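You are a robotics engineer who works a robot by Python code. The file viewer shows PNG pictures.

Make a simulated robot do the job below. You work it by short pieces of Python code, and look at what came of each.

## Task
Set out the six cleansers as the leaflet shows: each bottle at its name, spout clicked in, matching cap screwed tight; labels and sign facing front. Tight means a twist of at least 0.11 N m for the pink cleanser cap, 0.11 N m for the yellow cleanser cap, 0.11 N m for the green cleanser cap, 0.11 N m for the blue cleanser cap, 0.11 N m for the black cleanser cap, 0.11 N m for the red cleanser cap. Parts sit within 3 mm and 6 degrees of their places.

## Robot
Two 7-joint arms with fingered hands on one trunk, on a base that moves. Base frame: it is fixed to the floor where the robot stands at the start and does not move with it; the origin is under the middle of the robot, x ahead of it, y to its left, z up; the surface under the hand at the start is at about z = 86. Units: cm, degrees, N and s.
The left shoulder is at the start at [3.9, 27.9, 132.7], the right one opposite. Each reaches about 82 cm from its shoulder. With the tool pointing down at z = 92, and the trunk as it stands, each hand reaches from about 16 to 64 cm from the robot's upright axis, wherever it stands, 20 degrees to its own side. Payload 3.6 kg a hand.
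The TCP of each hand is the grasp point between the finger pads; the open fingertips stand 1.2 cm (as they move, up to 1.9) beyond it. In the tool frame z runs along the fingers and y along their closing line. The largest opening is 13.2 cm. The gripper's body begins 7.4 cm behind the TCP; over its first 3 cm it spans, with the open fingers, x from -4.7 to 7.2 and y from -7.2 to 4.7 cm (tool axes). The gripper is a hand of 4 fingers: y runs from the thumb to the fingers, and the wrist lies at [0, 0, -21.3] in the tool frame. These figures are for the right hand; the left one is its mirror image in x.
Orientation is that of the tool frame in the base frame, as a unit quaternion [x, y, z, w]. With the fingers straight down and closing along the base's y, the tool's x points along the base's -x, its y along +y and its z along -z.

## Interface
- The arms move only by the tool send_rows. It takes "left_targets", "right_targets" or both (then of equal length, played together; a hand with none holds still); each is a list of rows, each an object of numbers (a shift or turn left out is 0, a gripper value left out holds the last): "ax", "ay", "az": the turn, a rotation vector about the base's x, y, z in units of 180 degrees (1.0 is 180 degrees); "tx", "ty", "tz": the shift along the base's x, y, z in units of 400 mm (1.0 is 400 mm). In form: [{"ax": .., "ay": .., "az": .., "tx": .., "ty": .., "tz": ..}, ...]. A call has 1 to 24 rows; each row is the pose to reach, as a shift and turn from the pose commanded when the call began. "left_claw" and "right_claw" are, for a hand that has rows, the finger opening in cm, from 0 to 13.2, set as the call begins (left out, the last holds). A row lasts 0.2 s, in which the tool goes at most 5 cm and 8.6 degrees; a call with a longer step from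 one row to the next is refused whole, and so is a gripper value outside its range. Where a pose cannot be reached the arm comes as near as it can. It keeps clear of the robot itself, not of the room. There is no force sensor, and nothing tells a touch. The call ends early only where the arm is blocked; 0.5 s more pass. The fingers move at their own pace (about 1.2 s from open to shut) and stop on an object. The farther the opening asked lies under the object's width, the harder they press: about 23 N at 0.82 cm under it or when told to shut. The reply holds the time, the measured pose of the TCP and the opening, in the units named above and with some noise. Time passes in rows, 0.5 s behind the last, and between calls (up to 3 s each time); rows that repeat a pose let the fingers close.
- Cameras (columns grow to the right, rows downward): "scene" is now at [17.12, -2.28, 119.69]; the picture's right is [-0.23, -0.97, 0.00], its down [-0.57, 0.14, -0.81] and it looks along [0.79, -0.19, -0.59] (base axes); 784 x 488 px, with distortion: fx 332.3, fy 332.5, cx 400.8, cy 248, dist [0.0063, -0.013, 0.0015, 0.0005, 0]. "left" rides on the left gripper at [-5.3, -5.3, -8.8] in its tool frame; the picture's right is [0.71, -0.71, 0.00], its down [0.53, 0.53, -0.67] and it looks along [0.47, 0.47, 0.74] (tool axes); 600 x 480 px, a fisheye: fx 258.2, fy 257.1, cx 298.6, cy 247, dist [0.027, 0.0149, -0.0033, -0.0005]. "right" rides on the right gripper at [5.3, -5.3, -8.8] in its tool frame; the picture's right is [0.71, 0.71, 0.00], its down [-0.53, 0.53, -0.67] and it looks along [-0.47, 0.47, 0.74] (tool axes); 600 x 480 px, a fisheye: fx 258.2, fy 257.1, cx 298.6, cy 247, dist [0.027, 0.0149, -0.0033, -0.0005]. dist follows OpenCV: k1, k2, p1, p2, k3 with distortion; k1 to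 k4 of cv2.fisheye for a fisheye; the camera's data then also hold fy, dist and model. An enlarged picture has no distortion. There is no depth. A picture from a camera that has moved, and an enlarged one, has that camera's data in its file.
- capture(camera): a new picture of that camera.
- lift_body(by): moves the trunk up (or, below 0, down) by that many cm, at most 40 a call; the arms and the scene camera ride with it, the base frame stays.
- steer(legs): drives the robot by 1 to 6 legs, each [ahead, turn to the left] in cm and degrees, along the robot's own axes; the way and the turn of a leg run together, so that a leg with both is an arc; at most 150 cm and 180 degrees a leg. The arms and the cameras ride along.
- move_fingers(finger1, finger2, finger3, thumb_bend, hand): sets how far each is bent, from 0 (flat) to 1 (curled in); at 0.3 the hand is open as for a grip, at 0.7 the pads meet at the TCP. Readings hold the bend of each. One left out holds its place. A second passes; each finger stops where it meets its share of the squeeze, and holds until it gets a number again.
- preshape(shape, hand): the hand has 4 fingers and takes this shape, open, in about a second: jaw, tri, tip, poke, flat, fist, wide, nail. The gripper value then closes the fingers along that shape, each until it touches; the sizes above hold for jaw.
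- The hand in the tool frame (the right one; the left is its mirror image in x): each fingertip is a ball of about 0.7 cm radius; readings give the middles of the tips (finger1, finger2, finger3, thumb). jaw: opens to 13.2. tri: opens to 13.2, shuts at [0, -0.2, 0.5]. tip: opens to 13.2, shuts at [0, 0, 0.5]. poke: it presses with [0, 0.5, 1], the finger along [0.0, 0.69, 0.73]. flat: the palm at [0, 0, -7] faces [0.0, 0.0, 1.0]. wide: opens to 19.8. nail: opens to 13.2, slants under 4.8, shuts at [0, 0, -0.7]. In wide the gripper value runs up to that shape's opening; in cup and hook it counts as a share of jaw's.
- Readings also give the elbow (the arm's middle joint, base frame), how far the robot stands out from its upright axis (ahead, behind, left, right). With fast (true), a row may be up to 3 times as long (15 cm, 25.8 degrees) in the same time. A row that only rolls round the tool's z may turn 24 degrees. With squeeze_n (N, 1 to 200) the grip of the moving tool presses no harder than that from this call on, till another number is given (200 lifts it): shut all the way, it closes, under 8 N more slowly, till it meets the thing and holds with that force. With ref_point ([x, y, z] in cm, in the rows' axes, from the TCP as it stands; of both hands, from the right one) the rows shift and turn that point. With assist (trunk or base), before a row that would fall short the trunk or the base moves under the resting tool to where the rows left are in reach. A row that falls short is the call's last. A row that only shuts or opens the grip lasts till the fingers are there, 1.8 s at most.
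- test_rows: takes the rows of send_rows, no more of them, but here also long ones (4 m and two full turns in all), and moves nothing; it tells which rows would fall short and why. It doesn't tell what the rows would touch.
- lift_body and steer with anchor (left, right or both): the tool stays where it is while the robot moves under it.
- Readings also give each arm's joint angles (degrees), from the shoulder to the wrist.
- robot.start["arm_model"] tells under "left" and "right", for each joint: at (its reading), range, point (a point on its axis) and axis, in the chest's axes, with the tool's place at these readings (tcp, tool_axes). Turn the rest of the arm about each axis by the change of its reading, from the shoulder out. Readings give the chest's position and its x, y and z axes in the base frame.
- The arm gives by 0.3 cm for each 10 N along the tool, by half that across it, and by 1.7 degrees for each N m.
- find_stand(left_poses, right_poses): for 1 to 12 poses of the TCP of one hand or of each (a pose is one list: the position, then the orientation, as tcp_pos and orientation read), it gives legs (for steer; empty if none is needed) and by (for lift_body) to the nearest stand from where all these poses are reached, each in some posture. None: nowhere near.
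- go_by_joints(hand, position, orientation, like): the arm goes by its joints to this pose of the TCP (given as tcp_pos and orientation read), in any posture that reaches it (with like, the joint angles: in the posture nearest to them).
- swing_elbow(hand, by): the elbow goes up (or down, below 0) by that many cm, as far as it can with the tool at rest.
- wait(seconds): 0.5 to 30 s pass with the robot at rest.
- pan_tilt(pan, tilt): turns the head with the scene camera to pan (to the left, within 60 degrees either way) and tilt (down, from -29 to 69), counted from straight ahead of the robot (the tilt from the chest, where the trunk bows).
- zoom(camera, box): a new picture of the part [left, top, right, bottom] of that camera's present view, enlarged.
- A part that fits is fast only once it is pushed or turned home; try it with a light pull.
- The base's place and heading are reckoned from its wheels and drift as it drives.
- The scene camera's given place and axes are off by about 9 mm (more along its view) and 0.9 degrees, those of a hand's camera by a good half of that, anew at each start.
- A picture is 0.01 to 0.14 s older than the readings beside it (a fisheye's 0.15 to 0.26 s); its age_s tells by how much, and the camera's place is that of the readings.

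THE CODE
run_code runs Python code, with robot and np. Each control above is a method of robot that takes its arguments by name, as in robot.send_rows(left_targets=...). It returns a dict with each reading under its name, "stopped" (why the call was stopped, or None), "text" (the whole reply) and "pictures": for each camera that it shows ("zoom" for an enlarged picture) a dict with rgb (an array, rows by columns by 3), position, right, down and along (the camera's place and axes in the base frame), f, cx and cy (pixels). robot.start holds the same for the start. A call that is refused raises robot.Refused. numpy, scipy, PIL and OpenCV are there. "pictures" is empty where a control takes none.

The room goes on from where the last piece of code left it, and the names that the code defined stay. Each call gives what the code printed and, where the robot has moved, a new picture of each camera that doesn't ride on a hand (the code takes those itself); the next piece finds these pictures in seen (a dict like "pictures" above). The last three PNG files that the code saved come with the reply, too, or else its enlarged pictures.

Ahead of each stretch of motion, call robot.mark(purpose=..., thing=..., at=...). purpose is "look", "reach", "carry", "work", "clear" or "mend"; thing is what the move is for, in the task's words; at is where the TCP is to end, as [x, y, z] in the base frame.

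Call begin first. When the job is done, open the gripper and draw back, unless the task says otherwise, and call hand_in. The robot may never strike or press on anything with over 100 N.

Request:
begin()

```text
The code runs in /workdir/runs/start0.
t: 0.0
left_tcp_pos: [44.2, 17.75, 109.86]
left_orientation: [0.0, 1.0, 0.0, 0.001]
left_width: 13.17
left_shape: jaw
left_bend: [0.3, 0.3, 0.3, 0.3]
left_fingertips: [[-7.33, 0.07, 0.52], [-0.01, 7.29, 0.51], [7.32, -0.05, 0.51], [0.0, -7.32, 0.5]]
left_joint angles: [72.0, 48.4, -63.3, 104.3, -95.0, 93.8, -21.3]
left_elbow: [30.92, 43.45, 129.73]
right_tcp_pos: [31.35, -16.28, 109.94]
right_orientation: [0.0, 1.0, 0.001, 0.0]
right_width: 13.2
right_shape: jaw
right_bend: [0.3, 0.3, 0.3, 0.3]
right_fingertips: [[7.17, -0.02, 0.47], [-0.07, 7.21, 0.54], [-7.18, -0.03, 0.53], [-0.01, -7.31, 0.52]]
right_joint angles: [109.1, 54.3, -108.1, 132.2, 96.6, -58.1, 2.0]
right_elbow: [29.61, -40.85, 146.1]
trunk travel left (down, up): [-59.0, 8.6]
robot x, y, heading: [0.19, -0.01, -0.1]
stands out: [52.3, 25.9, 49.8, 48.4]
chest position: [0.15, 0.05, 131.23]
chest axes: [[1.0, 0.0002, -0.0027], [-0.0002, 1.0, 0.0], [0.0027, 0.0, 1.0]]
head pan, tilt: [-13.5, 36.0]
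at 0 s; pictures: scene
```

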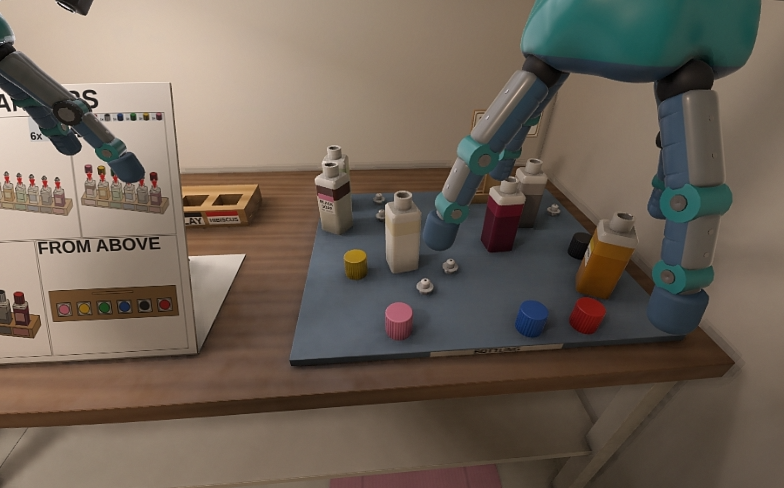

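```python
from PIL import Image
import json
print({k:(v if k not in('pictures','text','arm_model') else '...') for k,v in robot.start.items()})
print(robot.start['arm_model'])
def save(p,name):
    Image.fromarray(np.asarray(p['rgb']).astype(np.uint8)).save(name)
L=robot.capture(camera='left');R=robot.capture(camera='right')
print(L['text'])
print({k:v for k,v in L['pictures']['left'].items() if k!='rgb'})
save(L['pictures']['left'],'l.png');save(R['pictures']['right'],'r.png')
z=robot.zoom(camera='scene',box=[0,70,260,370]); print({k:v for k,v in z['pictures']['zoom'].items() if k!='rgb'});save(z['pictures']['zoom'],'z.png')
```

```text
{'stopped': None, 'text': '...', 't': 0.0, 'left_tcp_pos': [44.2, 17.75, 109.86], 'left_orientation': [0.0, 1.0, 0.0, 0.001], 'left_width': 13.17, 'left_shape': 'jaw', 'left_bend': [0.3, 0.3, 0.3, 0.3], 'left_fingertips': [[-7.33, 0.07, 0.52], [-0.01, 7.29, 0.51], [7.32, -0.05, 0.51], [0.0, -7.32, 0.5]], 'left_joint angles': [72.0, 48.4, -63.3, 104.3, -95.0, 93.8, -21.3], 'left_elbow': [30.92, 43.45, 129.73], 'right_tcp_pos': [31.35, -16.28, 109.94], 'right_orientation': [0.0, 1.0, 0.001, 0.0], 'right_width': 13.2, 'right_shape': 'jaw', 'right_bend': [0.3, 0.3, 0.3, 0.3], 'right_fingertips': [[7.17, -0.02, 0.47], [-0.07, 7.21, 0.54], [-7.18, -0.03, 0.53], [-0.01, -7.31, 0.52]], 'right_joint angles': [109.1, 54.3, -108.1, 132.2, 96.6, -58.1, 2.0], 'right_elbow': [29.61, -40.85, 146.1], 'trunk travel left (down, up)': [-59.0, 8.6], 'robot x, y, heading': [0.19, -0.01, -0.1], 'stands out': [52.3, 25.9, 49.8, 48.4], 'chest position': [0.15, 0.05, 131.23], 'chest axes': [[1.0, 0.0002, -0.0027], [-0.0002, 1.0, 0.0], [0.0027, 0.0, 1.0]], 'head pan, tilt': [-13.5, 36.0], 'pictures': '...', 'arm_model': '...'}
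{'left': {'at': [71.96, 48.43, -63.34, 104.26, -95.03, 93.84, -21.25], 'range': [[-66.0, 170.0], [-23.0, 147.0], [-147.0, 147.0], [2.0, 144.0], [-164.0, 164.0], [-115.0, 115.0], [-172.0, 172.0]], 'point': [[1.88, 21.46, 0.15], [3.79, 27.85, 1.48], [11.4, 33.22, 0.55], [30.85, 43.38, -1.48], [36.9, 35.85, -1.1], [43.98, 17.64, 0.23], [43.99, 17.64, -5.27]], 'axis': [[0.0003, -0.9553, -0.2955], [0.3089, -0.281, 0.9086], [-0.813, -0.5737, 0.099], [-0.0547, -0.094, -0.9941], [-0.3615, 0.9299, -0.0681], [0.932, 0.3625, 0.0026], [-0.0028, 0.0, 1.0]], 'slides': [False, False, False, False, False, False, False], 'tcp': [44.04, 17.63, -21.06], 'tool_axes': [[-1.0, -0.0001, -0.0028], [-0.0001, 1.0, 0.0], [0.0028, 0.0, -1.0]]}, 'right': {'at': [109.12, 54.32, -108.11, 132.17, 96.57, -58.13, 1.99], 'range': [[-66.0, 170.0], [-23.0, 147.0], [-147.0, 147.0], [2.0, 144.0], [-164.0, 164.0], [-115.0, 115.0], [-172.0, 172.0]], 'point': [[1.88, -21.46, 0.15], [3.78, -27.47, 2.7], [10.83, -32.15, 6.71], [29.15, -41.04, 15.13], [31.78, -32.94, 10.55], [31.23, -16.32, 0.21], [31.25, -16.32, -5.29]], 'axis': [[-0.0003, -0.9553, 0.2955], [0.3284, -0.2792, -0.9023], [0.7529, -0.4995, 0.4286], [-0.1348, 0.5203, 0.8433], [-0.0279, 0.8487, -0.5281], [0.9994, 0.0346, 0.0027], [0.0027, 0.0, -1.0]], 'slides': [False, False, False, False, False, False, False], 'tcp': [31.29, -16.32, -21.08], 'tool_axes': [[-1.0, 0.0001, -0.0027], [0.0001, 1.0, 0.0], [0.0027, 0.0, -1.0]]}}
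taken
{'position': array([ 49.63,  12.22, 118.54]), 'right': array([-7.066e-01, -7.076e-01,  6.000e-04]), 'down': array([-0.5255,  0.5255,  0.6691]), 'along': array([-0.4738,  0.4725, -0.7431]), 'f': 258.2, 'cx': 298.6, 'cy': 247.0, 'fy': 257.1, 'dist': array([ 0.027 ,  0.0149, -0.0033, -0.0005]), 'model': 'fisheye', 'age_s': 0.238}
{'position': array([ 17.12,  -2.28, 119.69]), 'right': array([-2.329e-01, -9.725e-01,  2.000e-04]), 'down': array([-0.5728,  0.137 , -0.8082]), 'along': array([ 0.7859, -0.1884, -0.5889]), 'f': 523.4, 'cx': 669.6, 'cy': 292.5, 'age_s': 0.032}
at 0 s; pictures: l.png, r.png, z.png
```

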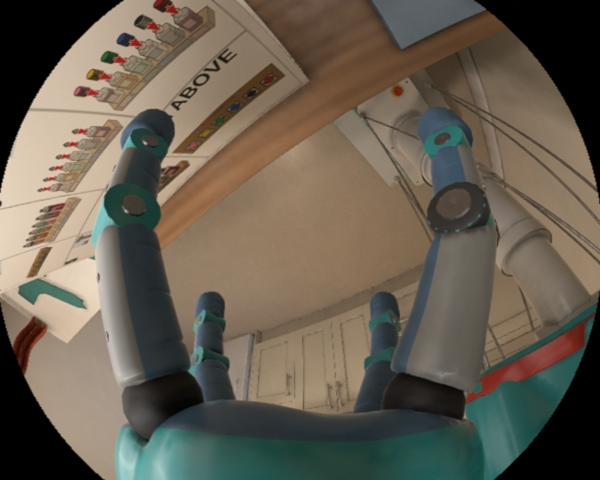

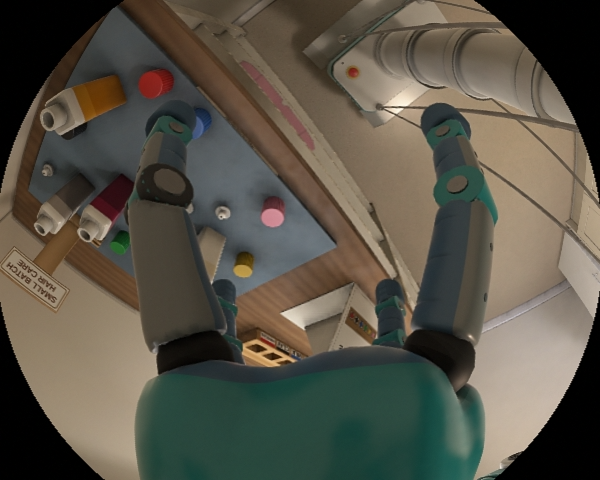

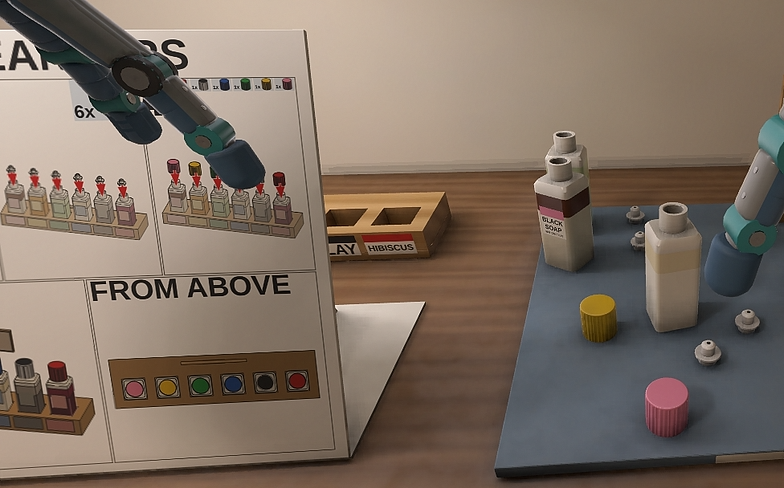

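```python
import pickle
S0=robot.capture(camera='scene')['pictures']['scene']
L0=L['pictures']['left'];R0=R['pictures']['right']
Z={}
def zoom(name,box,cam='scene'):
    p=robot.zoom(camera=cam,box=box)['pictures']['zoom']; Z[name]=p; save(p,name+'.png'); print(name,p['rgb'].shape,p['f'],p['cx'],p['cy']); return p
zoom('a1',[290,130,490,290]);zoom('a2',[460,130,680,330]);zoom('a3',[330,240,630,380]);
```

```text
a1 (488, 784, 3) 1014.1 425.2 360.4
a2 (488, 784, 3) 808.9 -21.0 289.2
a3 (488, 784, 3) 869.1 185.1 82.8
at 0 s; pictures: a1.png, a2.png, a3.png
```

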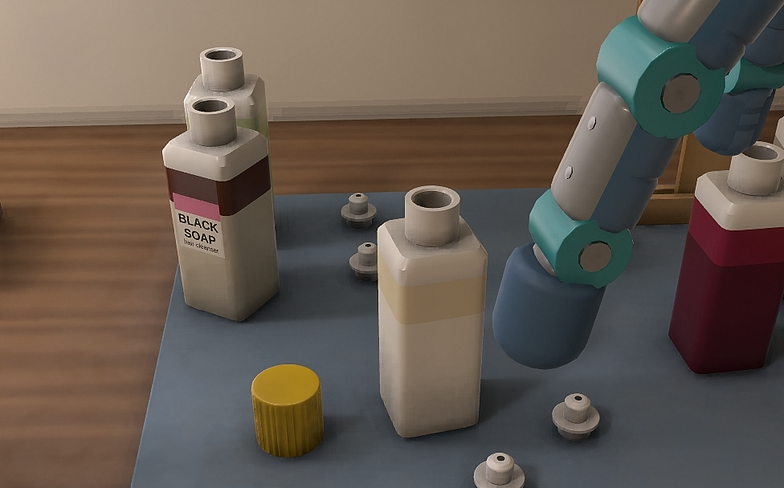

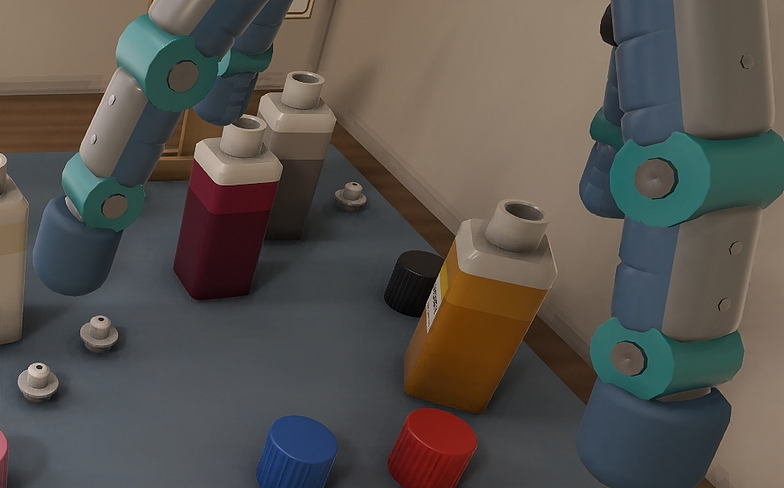

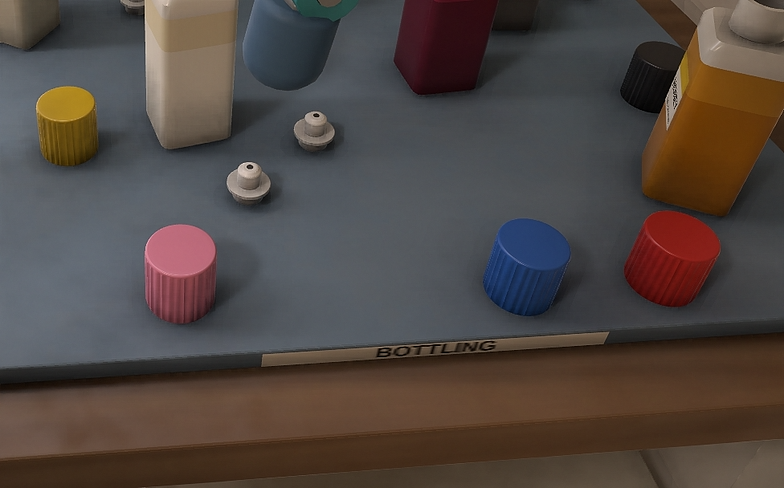

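```python
robot.mark(purpose='look',thing='leaflet',at=[44.2,17.75,109.86])
r=robot.pan_tilt(pan=28,tilt=33)
print(r['text'])
S1=robot.capture(camera='scene')['pictures']['scene']
print({k:v for k,v in S1.items() if k!='rgb'})
```

```text
t: 1.5
left_tcp_pos: [44.18, 17.65, 109.84]
left_orientation: [0.0, 1.0, 0.0, 0.0]
left_width: 13.17
left_shape: jaw
left_bend: [0.3, 0.3, 0.3, 0.3]
left_fingertips: [[-7.33, 0.07, 0.52], [-0.01, 7.29, 0.51], [7.32, -0.05, 0.51], [0.0, -7.32, 0.5]]
left_joint angles: [71.9, 48.4, -63.4, 104.2, -95.1, 93.8, -21.3]
left_elbow: [30.91, 43.2, 129.81]
right_tcp_pos: [31.35, -16.27, 109.89]
right_orientation: [0.0, 1.0, 0.001, -0.001]
right_width: 13.2
right_shape: jaw
right_bend: [0.3, 0.3, 0.3, 0.3]
right_fingertips: [[7.17, -0.02, 0.47], [-0.07, 7.21, 0.54], [-7.18, -0.03, 0.53], [-0.01, -7.31, 0.52]]
right_joint angles: [109.0, 54.3, -108.1, 132.1, 96.5, -58.1, 2.0]
right_elbow: [29.61, -40.85, 146.1]
trunk travel left (down, up): [-59.0, 8.6]
robot x, y, heading: [0.19, -0.01, -0.1]
stands out: [52.3, 25.9, 49.8, 48.3]
chest position: [0.15, 0.05, 131.23]
chest axes: [[1.0, 0.0002, -0.0027], [-0.0002, 1.0, 0.0], [0.0027, 0.0, 1.0]]
head pan, tilt: [28.0, 33.0]
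{'position': array([ 16.42,   4.69, 120.22]), 'right': array([ 4.702e-01, -8.825e-01, -4.000e-04]), 'down': array([-0.4809, -0.2558, -0.8386]), 'along': array([ 0.74  ,  0.3945, -0.5447]), 'f': 332.3, 'cx': 400.8, 'cy': 248.0, 'fy': 332.5, 'dist': array([ 0.0063, -0.013 ,  0.0015,  0.0005,  0.    ]), 'model': 'radial', 'age_s': 0.04}
at 1 s; pictures: scene
```

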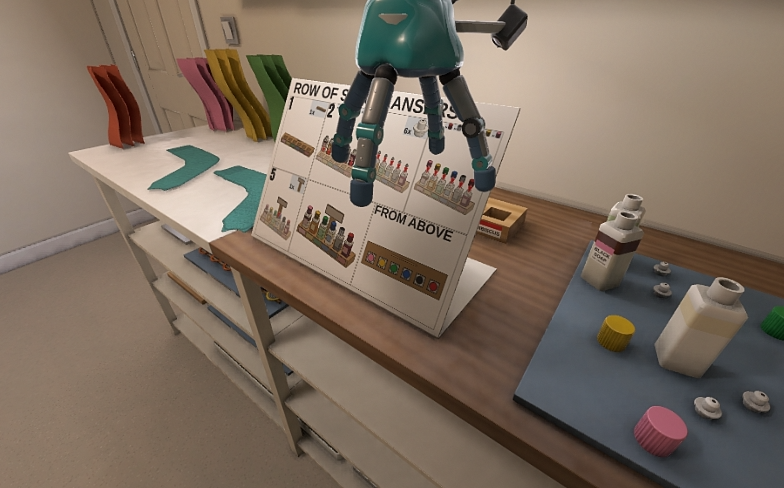

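```python
zoom('b1',[250,70,400,200]);zoom('b2',[370,90,530,230]);zoom('b3',[250,170,470,330]);
```

```text
b1 (488, 784, 3) 1243.6 676.2 667.9
b2 (488, 784, 3) 1158.6 220.5 551.2
b3 (488, 784, 3) 1014.6 516.7 238.5
at 1 s; pictures: b1.png, b2.png, b3.png
```

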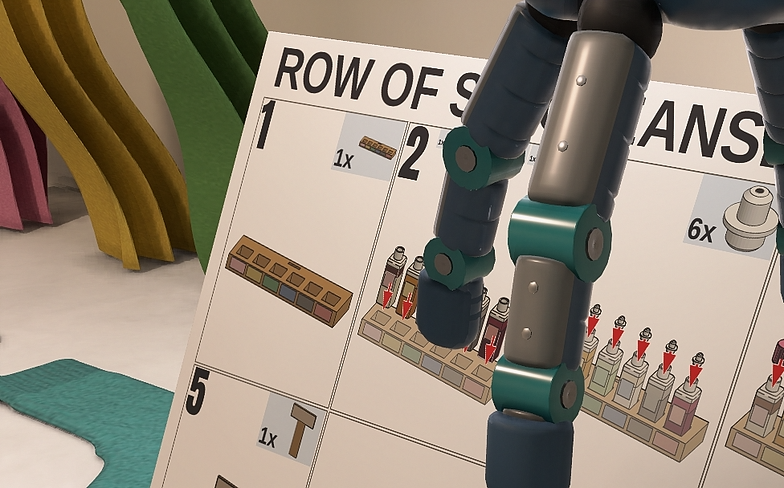

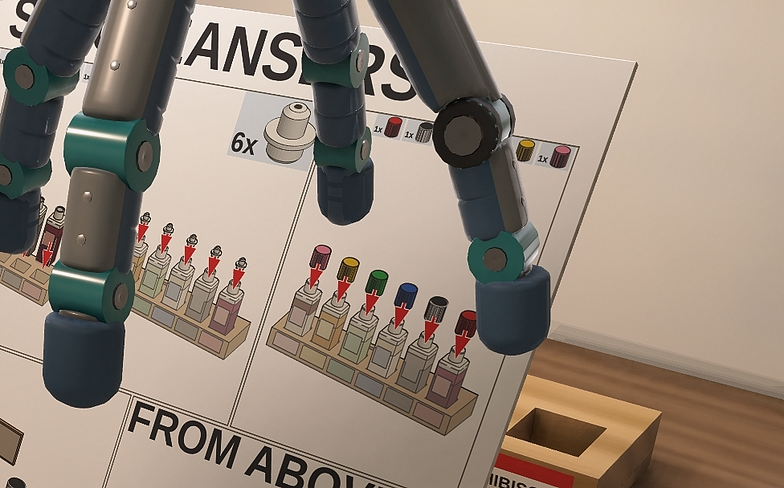

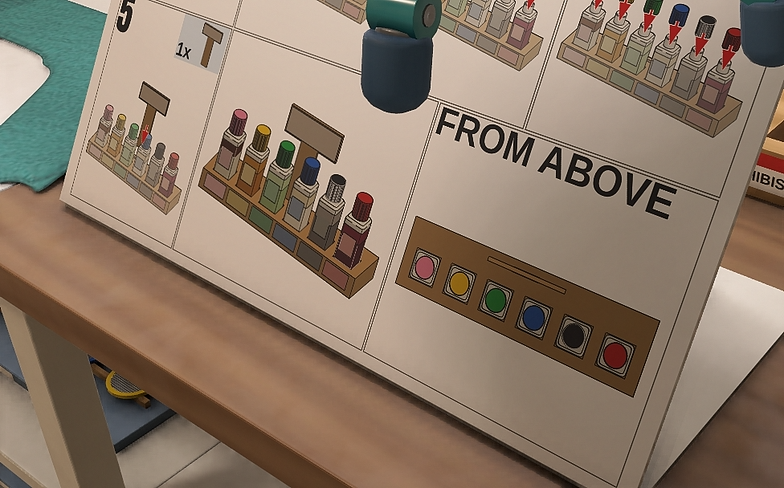

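```python
zoom('c1',[0,80,160,320],'left');zoom('c2',[50,0,300,180],'left');zoom('c3',[0,160,140,340],'right');
```

```text
c1 (600, 600, 3) 139.9 299.8 299.8
c2 (600, 600, 3) 278.8 597.7 597.7
c3 (600, 600, 3) 139.9 299.8 299.8
at 1 s; pictures: c1.png, c2.png, c3.png
```

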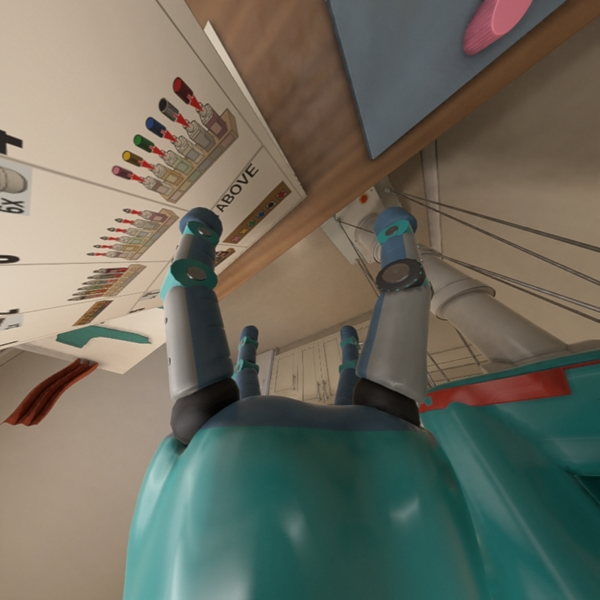

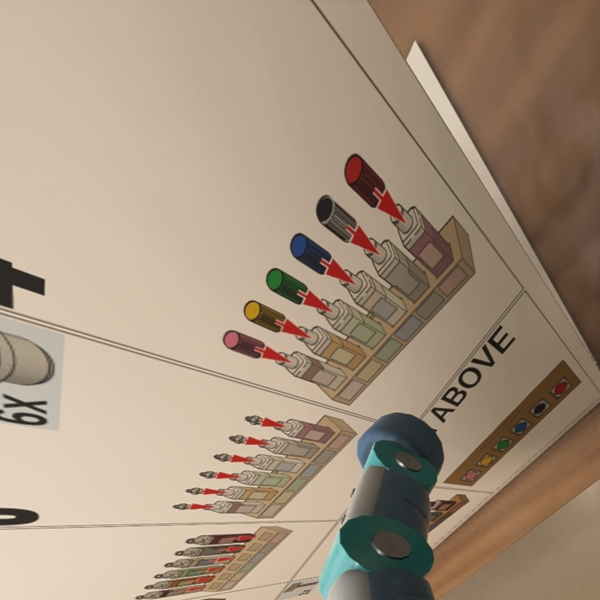

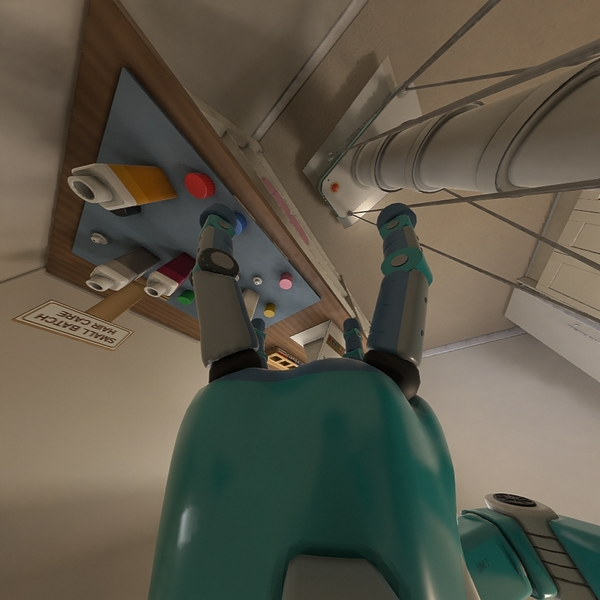

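```python
import cv2
from scipy.spatial.transform import Rotation as Rot
np.set_printoptions(precision=2,suppress=True,linewidth=150)
def ray(p,u,v):
    f=p['f'];fy=p.get('fy',f)
    if 'dist' in p and p.get('dist') is not None:
        K=np.array([[f,0,p['cx']],[0,fy,p['cy']],[0,0,1.]])
        if p['model']=='fisheye':
            x=(u-p['cx'])/f;y=(v-p['cy'])/fy;td=np.hypot(x,y);k=p['dist'];t=td
            for _ in range(20): t=td/(1+k[0]*t**2+k[1]*t**4+k[2]*t**6+k[3]*t**8)
            s=np.sin(t)/max(td,1e-9); d=np.array([x*s,y*s,np.cos(t)])
        else:
            q=cv2.undistortPoints(np.array([[[u,v]]],float),K,np.array(p['dist'],float))[0,0];d=np.array([q[0],q[1],1])
    else: d=np.array([(u-p['cx'])/f,(v-p['cy'])/fy,1])
    w=d[0]*np.array(p['right'])+d[1]*np.array(p['down'])+d[2]*np.array(p['along'])
    return np.array(p['position'],float),w/np.linalg.norm(w)
def hit(p,u,v,z):
    o,d=ray(p,u,v);return o+d*(z-o[2])/d[2]
def proj(p,X):
    X=np.atleast_2d(np.array(X,float))-np.array(p['position'])
    c=np.stack([X@np.array(p['right']),X@np.array(p['down']),X@np.array(p['along'])],1)
    f=p['f'];fy=p.get('fy',f)
    if 'dist' in p and p.get('dist') is not None:
        k=p['dist']
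        if p['model']=='fisheye':
            r=np.hypot(c[:,0],c[:,1]);t=np.arctan2(r,c[:,2]);td=t*(1+k[0]*t**2+k[1]*t**4+k[2]*t**6+k[3]*t**8)
            x=c[:,0]/r*td;y=c[:,1]/r*td
        else:
            a=c[:,0]/c[:,2];b=c[:,1]/c[:,2];r2=a*a+b*b;g=1+k[0]*r2+k[1]*r2**2+k[4]*r2**3
            x=a*g+2*k[2]*a*b+k[3]*(r2+2*a*a);y=b*g+k[2]*(r2+2*b*b)+2*k[3]*a*b
    else: x=c[:,0]/c[:,2];y=c[:,1]/c[:,2]
    return np.stack([x*f+p['cx'],y*fy+p['cy']],1).squeeze()
def tri(*obs):
    A=np.zeros((3,3));b=np.zeros(3);rs=[]
    for p,u,v in obs:
        o,d=ray(p,u,v);M=np.eye(3)-np.outer(d,d);A+=M;b+=M@o;rs.append((o,M))
    X=np.linalg.solve(A,b);return X,[round(float(np.linalg.norm(M@(X-o))),2) for o,M in rs]
print('mat corner',tri((S0,290,361),(S1,514,396),(R0,336,243),(L0,402,48)))
print('pink top',tri((S0,399,313),(S1,665,422),(R0,273,213)))
print('yellow top',tri((S0,355,257),(S1,620,327),(R0,243,268)))
for n,(u,v) in dict(tablefront=(0,413),tablefrontR=(733,363),matFL=(290,365),matFR=(700,335),matBL=(320,196),matBR=(556,193),wallL=(200,171),wallR=(530,167),leafR=(197,353),leafback=(246,254),rackFR=(250,226),rackBR=(262,200)).items(): print(n,hit(S0,u,v,86))
for n,(u,v) in dict(leafR=(439,336),leafL=(251,236),back=(496,268),tabL=(210,245)).items(): print(n,hit(S1,u,v,86))
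print('leaf top R',tri((S0,171,83),(S1,520,107)))
```

```text
mat corner (array([42.3 ,  3.55, 86.17]), [1.31, 0.54, 0.91, 1.08])
pink top (array([44.07, -9.3 , 88.66]), [1.04, 0.19, 0.96])
yellow top (array([56.26, -5.49, 88.76]), [1.15, 0.35, 0.86])
tablefront [43.52 34.51 86.  ]
tablefrontR [ 30.8 -45.7  86. ]
matFL [42.69  4.81 86.  ]
matFR [ 35.07 -45.69  86.  ]
matBL [85.04 -0.33 86.  ]
matBR [ 74.3  -51.52  86.  ]
wallL [106.13  28.64  86.  ]
wallR [ 88.93 -53.85  86.  ]
leafR [47.01 15.74 86.  ]
leafback [66.5  12.63 86.  ]
rackFR [75.63 13.07 86.  ]
rackBR [86.07 11.86 86.  ]
leafR [46.2  14.77 86.  ]
leafL [52.74 58.06 86.  ]
back [65.05 11.97 86.  ]
tabL [46.69 62.34 86.  ]
leaf top R (array([ 57.99,  11.63, 113.36]), [0.19, 0.19])
at 1 s; pictures: none, as the robot has not moved
```

```python
zoom('d1',[450,180,580,290]);zoom('d2',[570,180,784,340]);zoom('d3',[580,300,784,470]);
```

```text
d1 (488, 784, 3) 1476.2 -114.9 302.2
d2 (488, 784, 3) 998.9 -447.1 209.6
d3 (488, 784, 3) 920.4 -393.6 -143.2
at 1 s; pictures: d1.png, d2.png, d3.png
```

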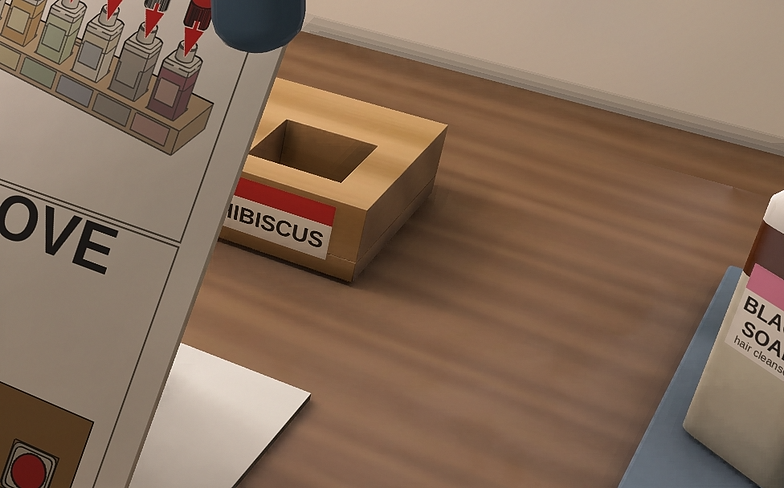

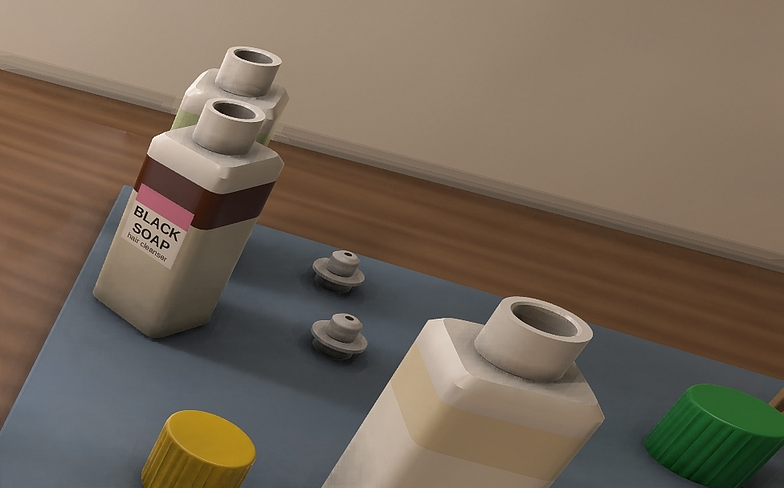

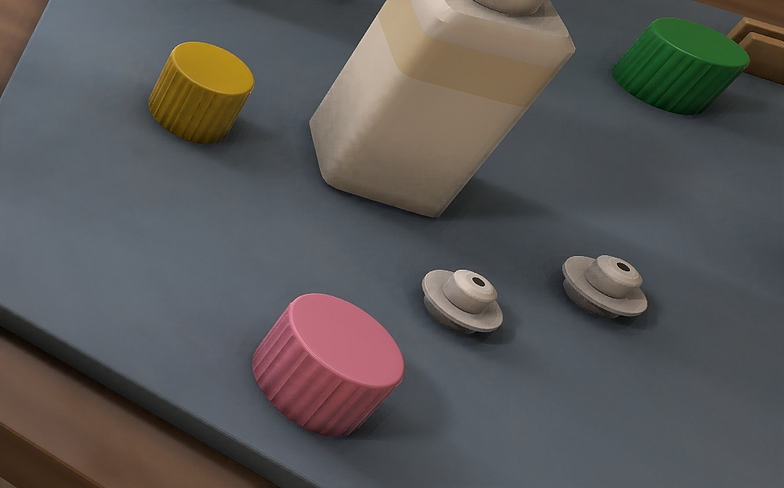

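```python
zoom('e1',[170,180,350,320],'right');zoom('e2',[230,300,330,380],'right');zoom('e3',[60,60,220,270],'right');
for n in['e1','e2','e3']: print({k:v for k,v in Z[n].items() if k!='rgb'})
```

```text
e1 (600, 600, 3) 788.8 436.7 289.1
e2 (600, 600, 3) 1397.3 413.9 -249.7
e3 (600, 600, 3) 264.8 567.6 567.6
{'position': array([ 26.12, -21.88, 118.69]), 'right': array([-0.71,  0.71,  0.  ]), 'down': array([0.53, 0.53, 0.67]), 'along': array([ 0.47,  0.47, -0.75]), 'f': 788.8, 'cx': 436.7, 'cy': 289.1, 'age_s': 0.231}
{'position': array([ 26.12, -21.88, 118.69]), 'right': array([-0.71,  0.71,  0.  ]), 'down': array([0.53, 0.53, 0.67]), 'along': array([ 0.47,  0.47, -0.75]), 'f': 1397.3, 'cx': 413.9, 'cy': -249.7, 'age_s': 0.231}
{'position': array([ 26.12, -21.88, 118.69]), 'right': array([-0.71,  0.71,  0.  ]), 'down': array([0.53, 0.53, 0.67]), 'along': array([ 0.47,  0.47, -0.75]), 'f': 264.8, 'cx': 567.6, 'cy': 567.6, 'age_s': 0.231}
at 1 s; pictures: e1.png, e2.png, e3.png
```

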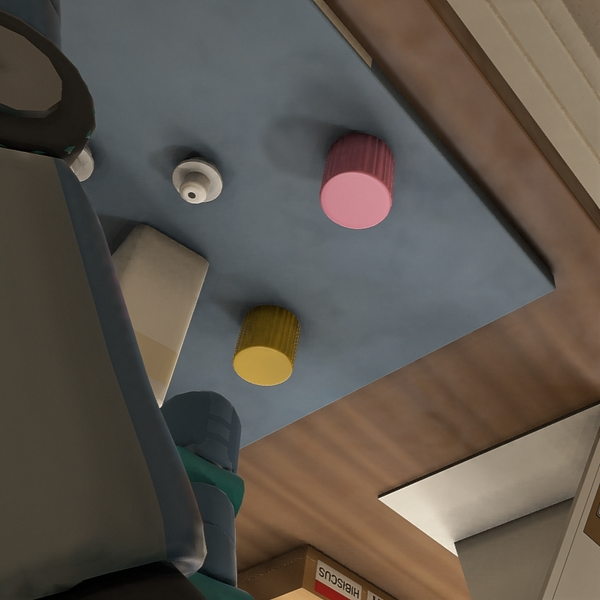

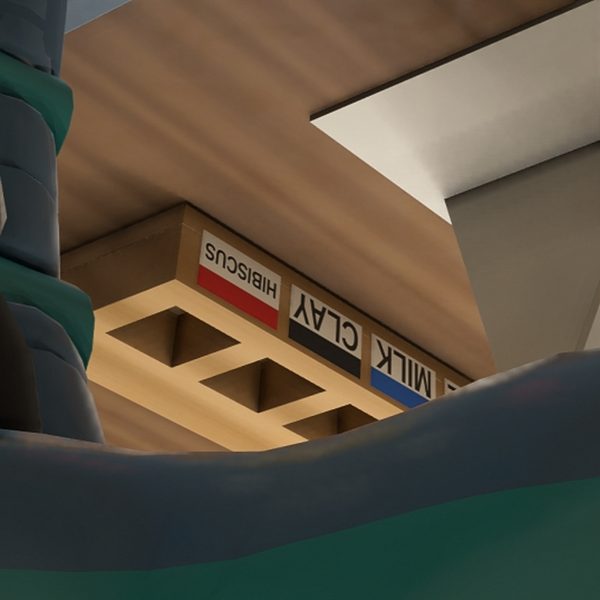

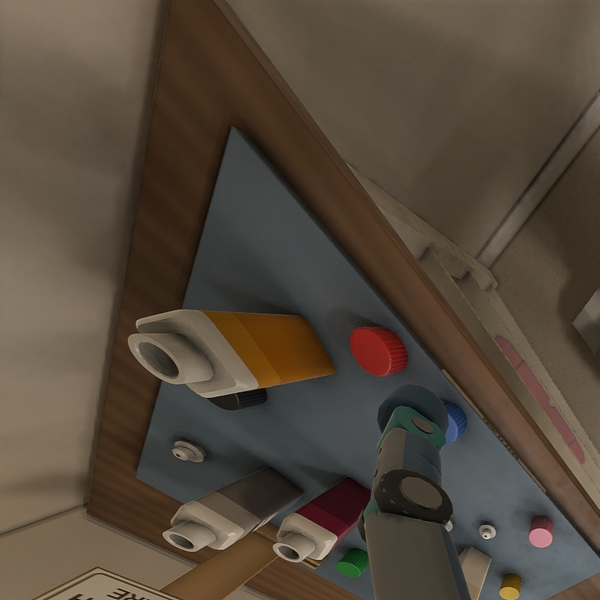

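```python
from scipy.optimize import least_squares
Z['z']=z['pictures']['zoom']
Z.update(S0=S0,S1=S1,R0=R0,L0=L0)
CAMOF={'z':'scene','S0':'scene','S1':'scene','R0':'right','L0':'left'}
for n in ['a1','a2','a3','b1','b2','b3','d1','d2','d3']: CAMOF[n]='scene'
for n in ['c1','c2']: CAMOF[n]='left'
for n in ['c3','e1','e2','e3']: CAMOF[n]='right'
CAL={c:np.zeros(6) for c in['scene','left','right']}
def cor(p,c):
    q=dict(p);M=np.stack([p['right'],p['down'],p['along']],1).astype(float)
    U,_,Vt=np.linalg.svd(M);M=U@Vt
    q['position']=np.array(p['position'])+M@c[:3];M2=M@Rot.from_rotvec(np.radians(c[3:])).as_matrix()
    q['right'],q['down'],q['along']=M2.T;return q
def C(n): return cor(Z[n],CAL[CAMOF[n]])
OBS={
'matFL':[('S0',290,361),('e1',556,287),('c1',370,159),('S1',514,396),('z',495,470)],
'leafback':[('z',425,302),('d1',310,395),('e2',311,121),('c2',416,41)],
'rackTFR':[('d1',369,208),('e2',177,278)],
'rackBFR':[('d1',352,282),('e2',187,201)],
'rackTBR':[('d1',448,125),('z',446,192)],
'p6BL':[('d1',287,120),('e2',170,367)],'p6BR':[('d1',377,145),('e2',105,333)],'p6FR':[('d1',342,183),('e2',176,306)],'p6FL':[('d1',250,154),('e2',240,343)],
'pink':[('a3',180,250),('d3',345,339),('e1',356,200)],
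'yellow':[('a1',286,384),('d3',213,68),('e1',264,366)],
'sp1':[('a3',249,167),('d3',479,283),('e1',192,196)],
'sp2':[('a3',316,115),('d3',623,267)],
'sp3':[('a1',367,244),('d2',349,318)],'sp4':[('a1',359,195),('d2',347,254)],
'sp5':[('a2',353,184),('e3',182,453)],
'redcap':[('a3',680,237),('e3',375,351)],
'honeyN':[('a2',521,211),('e3',156,357)],'hibN':[('a2',247,122),('e3',290,551)],'clayN':[('a2',305,78),('e3',181,539)],
'milkN':[('a1',433,198),('d2',546,320)],'soapN':[('a1',211,105),('d2',235,109)],'aloeN':[('a1',221,54),('d2',254,57)],
'leafTR':[('z',305,30),('b2',637,62)],
'green':[('d3',699,42),('e3',351,567)],
}
def BA(OBS,extra=None,verbose=True,cams=('scene','left','right')):
    names=list(OBS);X0=[tri(*[(C(n),u,v) for n,u,v in OBS[k]])[0] for k in names]
    def res(x):
        cal={c:x[6*i:6*i+6] for i,c in enumerate(cams)};X=x[6*len(cams):].reshape(-1,3);r=[];cache={}
        for k,P in zip(names,X):
            for n,u,v in OBS[k]:
                if n not in cache: cache[n]=cor(Z[n],cal.get(CAMOF[n],CAL[CAMOF[n]]))
                p=cache[n];sg=1.0+p['f']*0.0012
                r+=list((proj(p,P)-[u,v])/sg)
        for c in cams:
            s=1 if c=='scene' else .55
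            r+=list(cal[c][:3]/(s*np.array([.5,.5,.8])))+list(cal[c][3:]/(s*.55))
        if extra: r+=list(extra(dict(zip(names,X)),cal))
        return np.array(r)
    s=least_squares(res,np.concatenate([CAL[c] for c in cams]+X0),loss='soft_l1')
    for i,c in enumerate(cams): CAL[c]=s.x[6*i:6*i+6]
    P=dict(zip(names,s.x[6*len(cams):].reshape(-1,3)))
    if verbose:
        print(CAL,s.cost)
        for k in names: print(k,P[k],[ (n,round(float(np.linalg.norm(proj(C(n),P[k])-[u,v])),1)) for n,u,v in OBS[k]])
    return P
def ex(P,cal):
    t=[P[k][2] for k in['rackTFR','rackTBR','p6BL','p6BR','p6FR','p6FL']]
    s=[P[k][2] for k in['sp1','sp2','sp3','sp4','sp5']];n=[P[k][2] for k in P if k.endswith('N')];c=[P[k][2] for k in['pink','yellow','redcap','green']]
    o=[]
    for g in(t,s,n,c): o+=list((np.array(g)-np.mean(g))/0.05)
    o.append((P['leafback'][2]-P['rackBFR'][2]-.2)/.15)
    return o
P=BA(OBS,ex)
```

```text
{'scene': array([ 1.  , -0.08,  0.98, -0.45,  0.77, -0.24]), 'left': array([ 0.16,  0.01,  0.2 , -0.06,  0.1 ,  0.07]), 'right': array([-0.3 ,  0.22,  0.26, -0.18, -0.55, -0.24])} 11.489435741988252
matFL [42.6   2.9  86.37] [('S0', 0.2), ('e1', 0.1), ('c1', 0.2), ('S1', 0.5), ('z', 0.3)]
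leafback [65.45 10.37 85.82] [('z', 0.5), ('d1', 0.8), ('e2', 0.5), ('c2', 0.1)]
rackTFR [74.22 10.77 89.39] [('d1', 2.5), ('e2', 1.5)]
rackBFR [74.37 10.82 85.67] [('d1', 2.0), ('e2', 1.3)]
rackTBR [84.02  9.22 89.38] [('d1', 0.6), ('z', 0.6)]
p6BL [81.07 15.9  89.38] [('d1', 1.5), ('e2', 1.0)]
p6BR [80.48 11.69 89.38] [('d1', 0.9), ('e2', 0.6)]
p6FR [76.11 12.28 89.39] [('d1', 0.5), ('e2', 0.6)]
p6FL [76.81 16.5  89.39] [('d1', 0.5), ('e2', 0.8)]
pink [ 43.83 -10.06  89.91] [('a3', 1.0), ('d3', 0.3), ('e1', 0.9)]
yellow [55.6  -6.48 89.92] [('a1', 0.3), ('d3', 0.3), ('e1', 0.6)]
sp1 [ 49.59 -15.19  88.81] [('a3', 1.1), ('d3', 0.9), ('e1', 2.1)]
sp2 [ 52.85 -20.09  88.81] [('a3', 0.5), ('d3', 0.3)]
sp3 [ 69.4  -13.11  88.81] [('a1', 0.7), ('d2', 0.5)]
sp4 [ 75.75 -13.75  88.8 ] [('a1', 1.2), ('d2', 0.8)]
sp5 [ 64.03 -45.1   88.81] [('a2', 0.8), ('e3', 0.5)]
redcap [ 39.21 -32.62  89.92] [('a3', 0.5), ('e3', 0.4)]
honeyN [ 45.12 -38.75  98.44] [('a2', 2.2), ('e3', 0.5)]
hibN [ 57.35 -29.97  98.47] [('a2', 2.7), ('e3', 0.9)]
clayN [ 63.05 -37.58  98.45] [('a2', 0.2), ('e3', 0.1)]
milkN [ 56.31 -13.63  98.45] [('a1', 0.3), ('d2', 0.2)]
soapN [68.88 -4.97 98.45] [('a1', 0.3), ('d2', 0.3)]
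aloeN [76.11 -6.11 98.45] [('a1', 0.8), ('d2', 0.7)]
leafTR [ 61.51  11.02 112.07] [('z', 0.2), ('b2', 0.2)]
green [ 67.92 -26.33  89.92] [('d3', 1.4), ('e3', 1.4)]
at 1 s; pictures: none, as the robot has not moved
```

```python
zoom('f1',[230,0,450,170],'right');zoom('f2',[310,40,500,230],'left');zoom('f3',[150,200,520,488]);
CAMOF.update(f1='right',f2='left',f3='scene')
```

```text
f1 (600, 600, 3) 444.2 170.1 720.8
f2 (600, 600, 3) 478.1 -16.6 631.4
f3 (488, 784, 3) 560.8 504.8 81.5
at 1 s; pictures: f1.png, f2.png, f3.png
```

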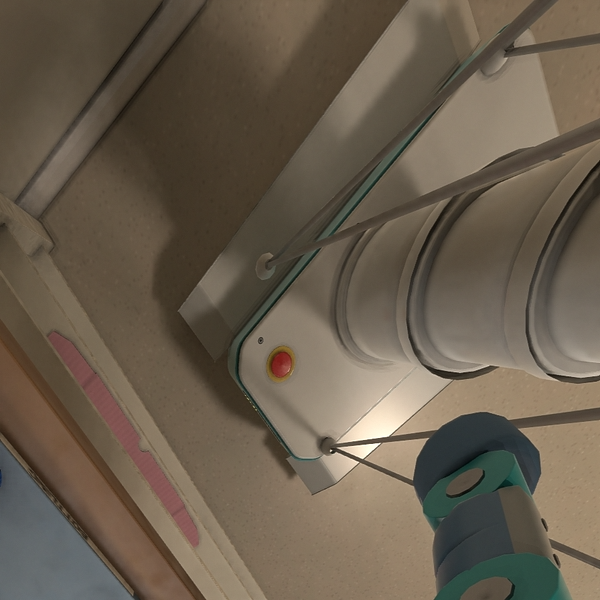

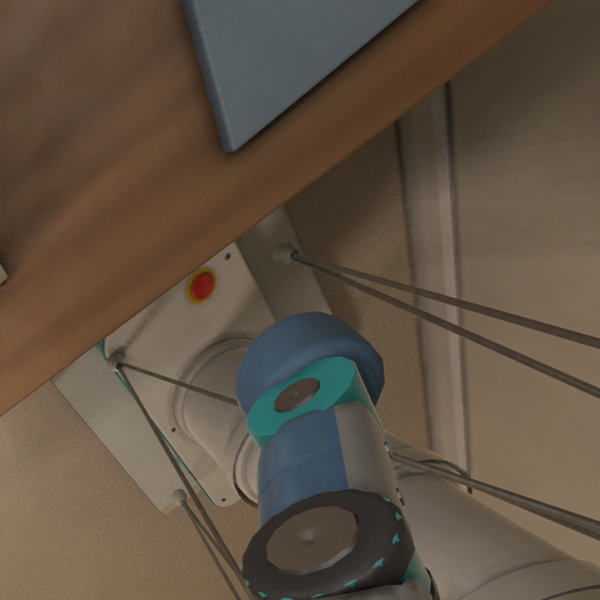

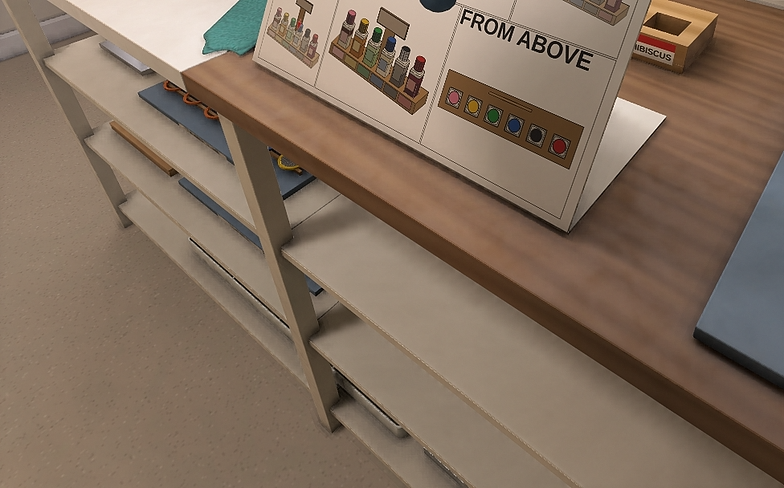

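```python
print('estop',tri((C('f1'),281,363),(C('f2'),202,286)))
print('rodR',tri((C('f1'),266,265),(C('f2'),287,254)),'rodL',tri((C('f1'),329,447),(C('f2'),117,359)))
print('skirtL',tri((C('f1'),312,494),(C('f2'),52,379)))
for z_ in(3,10,20,28): print(z_,'skirtR',hit(C('f1'),179,311,z_),'skirtL',hit(C('f1'),312,494,z_),'front',hit(C('f1'),232,375,z_),hit(C('f1'),290,455,z_))
a=np.radians(9.0)
def UV(X): X=np.array(X,float);return np.array([X[0]*np.cos(a)-X[1]*np.sin(a),X[0]*np.sin(a)+X[1]*np.cos(a),X[2]])
print('leg foot',UV(hit(C('f3'),332,432,0)),UV(hit(C('f3'),124,227,0)))
for z_ in(5,10,15): print('low shelf',z_,UV(hit(C('f3'),333,412,z_)),UV(hit(C('f3'),400,485,z_)),UV(hit(C('f1'),262,595,z_)))
print('front edge',UV(hit(C('f3'),182,70,85.7)),UV(hit(C('f3'),700,420,85.7)),UV(hit(C('S0'),733,363,85.7)),UV(hit(C('e3'),222,2,85.7)))
print('wallR',UV(hit(C('e3'),86,510,85.7)),UV(hit(C('e3'),165,20,85.7)), 'floor',UV(hit(C('f1'),45,215,0)),UV(hit(C('f1'),205,5,0)))
print('leaf',UV(hit(C('f3'),569,232,85.7)),UV(hit(C('f3'),253,62,85.7)),UV(P['leafTR']),UV(hit(C('b1'),268,31,112.07)))
for k in P: print(k,UV(P[k]))
print('mat',UV(hit(C('e3'),232,126,86.35)),UV(hit(C('e3'),136,478,86.35)),UV(hit(C('d2'),123,185,86.35)))
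```

```text
estop (array([17.59, -5.65, 24.6 ]), [0.34, 0.34])
rodR (array([ 12.58, -16.56,  25.82]), [0.41, 0.41]) rodL (array([18.69, 10.01, 25.56]), [0.21, 0.21])
skirtL (array([23.61, 19.26, 17.42]), [2.29, 2.29])
3 skirtR [ 25.01 -22.38   3.  ] skirtL [25.12 23.21  3.  ] front [24.11 -7.73  3.  ] [24.08 12.69  3.  ]
10 skirtR [ 25.11 -22.35  10.  ] skirtL [25.21 20.48 10.  ] front [24.25 -8.58 10.  ] [24.23 10.6  10.  ]
20 skirtR [ 25.24 -22.3   20.  ] skirtL [25.33 16.58 20.  ] front [24.47 -9.8  20.  ] [24.44  7.61 20.  ]
28 skirtR [ 25.35 -22.27  28.  ] skirtL [25.43 13.47 28.  ] front [ 24.64 -10.78  28.  ] [24.62  5.22 28.  ]
leg foot [40.9  65.93  0.  ] [ 40.88 153.85   0.  ]
low shelf 5 [42.38 66.23  5.  ] [41.4  46.82  5.  ] [43.02 41.81  5.  ]
low shelf 10 [41.26 63.64 10.  ] [40.33 45.08 10.  ] [42.43 39.2  10.  ]
low shelf 15 [40.15 61.06 15.  ] [39.26 43.34 15.  ] [41.84 36.6  15.  ]
front edge [38.22 67.53 85.7 ] [36.76  7.25 85.7 ] [ 37.72 -41.97  85.7 ] [ 37.67 -40.66  85.7 ]
wallR [ 96.53 -42.66  85.7 ] [ 41.02 -42.52  85.7 ] floor [ 40.12 -42.5    0.  ] [  5.98 -42.84   0.  ]
leaf [44.25 20.57 85.7 ] [44.03 62.79 85.7 ] [ 59.03  20.5  112.07] [ 59.15  62.86 112.07]
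matFL [41.62  9.53 86.37]
leafback [63.02 20.48 85.82]
rackTFR [71.62 22.25 89.39]
rackBFR [71.76 22.32 85.67]
rackTBR [81.54 22.25 89.38]
p6BL [77.59 28.38 89.38]
p6BR [77.66 24.13 89.38]
p6FR [73.26 24.03 89.39]
p6FL [73.28 28.32 89.39]
pink [44.87 -3.08 89.91]
yellow [55.93  2.3  89.92]
sp1 [51.35 -7.24 88.81]
sp2 [ 55.34 -11.57  88.81]
sp3 [70.6  -2.09 88.81]
sp4 [76.97 -1.73 88.8 ]
sp5 [ 70.3  -34.53  88.81]
redcap [ 43.83 -26.09  89.92]
honeyN [ 50.63 -31.21  98.44]
hibN [ 61.33 -20.63  98.47]
clayN [ 68.15 -27.26  98.45]
milkN [57.75 -4.65 98.45]
soapN [68.81  5.86 98.45]
aloeN [76.13  5.88 98.45]
leafTR [ 59.03  20.5  112.07]
green [ 71.2  -15.38  89.92]
mat [ 41.87 -38.73  86.35] [ 82.64 -38.73  86.35] [81.99  9.58 86.35]
at 1 s; pictures: none, as the robot has not moved
```

```python
AM=robot.start['arm_model']
def rotm(ax,t):
    x,y,z_=ax;c=np.cos(t);s=np.sin(t);K=np.array([[0,-z_,y],[z_,0,-x],[-y,x,0]]);return np.eye(3)+s*K+(1-c)*K@K
class Arm:
    def __init__(s,h):
        m=AM[h];s.at=np.array(m['at']);s.rg=np.array(m['range']);s.pt=np.array(m['point']);s.ax=np.array(m['axis']);s.ax/=np.linalg.norm(s.ax,axis=1)[:,None]
        s.tcp=np.array(m['tcp']);s.R=np.array(m['tool_axes']).T
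    def fk(s,q):
        R=np.eye(3);t=np.zeros(3);pts=[];axs=[]
        for i in range(7):
            pts.append(R@s.pt[i]+t);axs.append(R@s.ax[i])
            Ri=rotm(s.ax[i],np.radians(q[i]-s.at[i]));t=t+R@(s.pt[i]-Ri@s.pt[i]);R=R@Ri
        return R@s.tcp+t,R@s.R,np.array(pts),np.array(axs)
    def ik(s,p,Rt,q0,freeroll=False,it=80,mg=3):
        q=np.array(q0,float)
        for _ in range(it):
            x,R,pts,axs=s.fk(q)
            er=np.cross(R[:,2],Rt[:,2]) if freeroll else Rot.from_matrix(Rt@R.T).as_rotvec()
            e=np.r_[p-x,er*20]
            if np.linalg.norm(e)<0.01:break
            J=np.r_[np.cross(axs,x-pts).T,axs.T*20]
            if freeroll: J[3:]=(np.eye(3)-np.outer(Rt[:,2],Rt[:,2]))@J[3:]
            for k in range(3):
                dq=np.degrees(J.T@np.linalg.solve(J@J.T+1.0*np.eye(6),e))
                bad=((q<=s.rg[:,0]+mg)&(dq<0))|((q>=s.rg[:,1]-mg)&(dq>0))
                if not bad.any():break
                J[:,bad]=0
            dq*=min(1,20/(np.abs(dq).max()+1e-9));q=np.clip(q+dq,s.rg[:,0]+mg,s.rg[:,1]-mg)
        return q,np.linalg.norm(e)
AL=Arm('left');AR=Arm('right')
DOWN=np.diag([-1.,1,-1])
T={'sp5':(70.3,-34.5,88),'black':(60,-33,89),'red':(43.8,-26,89),'pink':(44.9,-3,89),'sign':(79,-20,106),'clay':(68,-27,97.5),'p6':(75.4,26.2,97.5),'p1':(75.4,57,97.5),'p1h':(75.4,57,106)}
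rng=np.random.default_rng(0)
def reach(arm,u0,v0,psi,zc,t,n=6):
    c,s_=np.cos(np.radians(psi)),np.sin(np.radians(psi));d=np.array(t)-[u0,v0,zc];p=np.array([c*d[0]+s_*d[1],-s_*d[0]+c*d[1],d[2]])
    best=(None,1e9)
    for i in range(n):
        q0=arm.at if i==0 else rng.uniform(arm.rg[:,0],arm.rg[:,1])*[1,1,1,1,.5,.5,0]
        q,e=arm.ik(p,DOWN,q0,True,50)
        if e<best[1]:best=(q,e)
        if e<0.05:break
    return best
for psi in(-60,-70,-80,-90):
    u0=40.9-1.5-(25*abs(np.cos(np.radians(psi)))+22.5*abs(np.sin(np.radians(psi))))
    for vs in(8,13,18):
        v0=vs-(27.9*np.cos(np.radians(psi))+3.9*np.sin(np.radians(psi)))
        print(psi,round(u0,1),round(v0,1),{k:round(reach(AL,u0,v0,psi,124,t)[1],1) for k,t in T.items()})
```

```text
-60 7.4 -2.6 {'sp5': np.float64(0.0), 'black': np.float64(0.0), 'red': np.float64(0.0), 'pink': np.float64(2.2), 'sign': np.float64(0.0), 'clay': np.float64(0.0), 'p6': np.float64(0.0), 'p1': np.float64(2.9), 'p1h': np.float64(3.2)}
-60 7.4 2.4 {'sp5': np.float64(2.0), 'black': np.float64(0.0), 'red': np.float64(0.0), 'pink': np.float64(0.0), 'sign': np.float64(0.0), 'clay': np.float64(0.0), 'p6': np.float64(0.0), 'p1': np.float64(0.0), 'p1h': np.float64(0.0)}
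-60 7.4 7.4 {'sp5': np.float64(5.6), 'black': np.float64(0.0), 'red': np.float64(0.0), 'pink': np.float64(0.0), 'sign': np.float64(0.0), 'clay': np.float64(0.0), 'p6': np.float64(0.0), 'p1': np.float64(0.0), 'p1h': np.float64(0.0)}
-70 9.7 2.1 {'sp5': np.float64(0.0), 'black': np.float64(0.0), 'red': np.float64(0.0), 'pink': np.float64(3.6), 'sign': np.float64(0.0), 'clay': np.float64(0.0), 'p6': np.float64(0.0), 'p1': np.float64(0.1), 'p1h': np.float64(0.0)}
-70 9.7 7.1 {'sp5': np.float64(0.0), 'black': np.float64(0.0), 'red': np.float64(0.0), 'pink': np.float64(1.1), 'sign': np.float64(0.0), 'clay': np.float64(0.0), 'p6': np.float64(0.0), 'p1': np.float64(0.0), 'p1h': np.float64(0.0)}
-70 9.7 12.1 {'sp5': np.float64(3.7), 'black': np.float64(0.0), 'red': np.float64(0.0), 'pink': np.float64(0.0), 'sign': np.float64(0.0), 'clay': np.float64(0.0), 'p6': np.float64(0.0), 'p1': np.float64(0.0), 'p1h': np.float64(0.0)}
-80 12.9 7.0 {'sp5': np.float64(0.0), 'black': np.float64(0.0), 'red': np.float64(0.0), 'pink': np.float64(4.7), 'sign': np.float64(0.0), 'clay': np.float64(0.0), 'p6': np.float64(0.0), 'p1': np.float64(0.0), 'p1h': np.float64(0.0)}
-80 12.9 12.0 {'sp5': np.float64(0.0), 'black': np.float64(0.0), 'red': np.float64(0.0), 'pink': np.float64(1.9), 'sign': np.float64(0.0), 'clay': np.float64(0.0), 'p6': np.float64(0.0), 'p1': np.float64(0.0), 'p1h': np.float64(0.0)}
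-80 12.9 17.0 {'sp5': np.float64(2.0), 'black': np.float64(0.0), 'red': np.float64(0.0), 'pink': np.float64(0.0), 'sign': np.float64(0.0), 'clay': np.float64(0.0), 'p6': np.float64(0.0), 'p1': np.float64(0.0), 'p1h': np.float64(0.0)}
-90 16.9 11.9 {'sp5': np.float64(0.0), 'black': np.float64(0.0), 'red': np.float64(0.0), 'pink': np.float64(4.8), 'sign': np.float64(0.0), 'clay': np.float64(0.0), 'p6': np.float64(0.0), 'p1': np.float64(0.0), 'p1h': np.float64(0.0)}
-90 16.9 16.9 {'sp5': np.float64(0.0), 'black': np.float64(0.0), 'red': np.float64(0.0), 'pink': np.float64(2.3), 'sign': np.float64(0.0), 'clay': np.float64(0.0), 'p6': np.float64(0.0), 'p1': np.float64(0.0), 'p1h': np.float64(0.0)}
-90 16.9 21.9 {'sp5': np.float64(0.3), 'black': np.float64(0.0), 'red': np.float64(0.0), 'pink': np.float64(0.0), 'sign': np.float64(0.0), 'clay': np.float64(0.0), 'p6': np.float64(0.0), 'p1': np.float64(0.0), 'p1h': np.float64(0.0)}
at 1 s; pictures: none, as the robot has not moved
```

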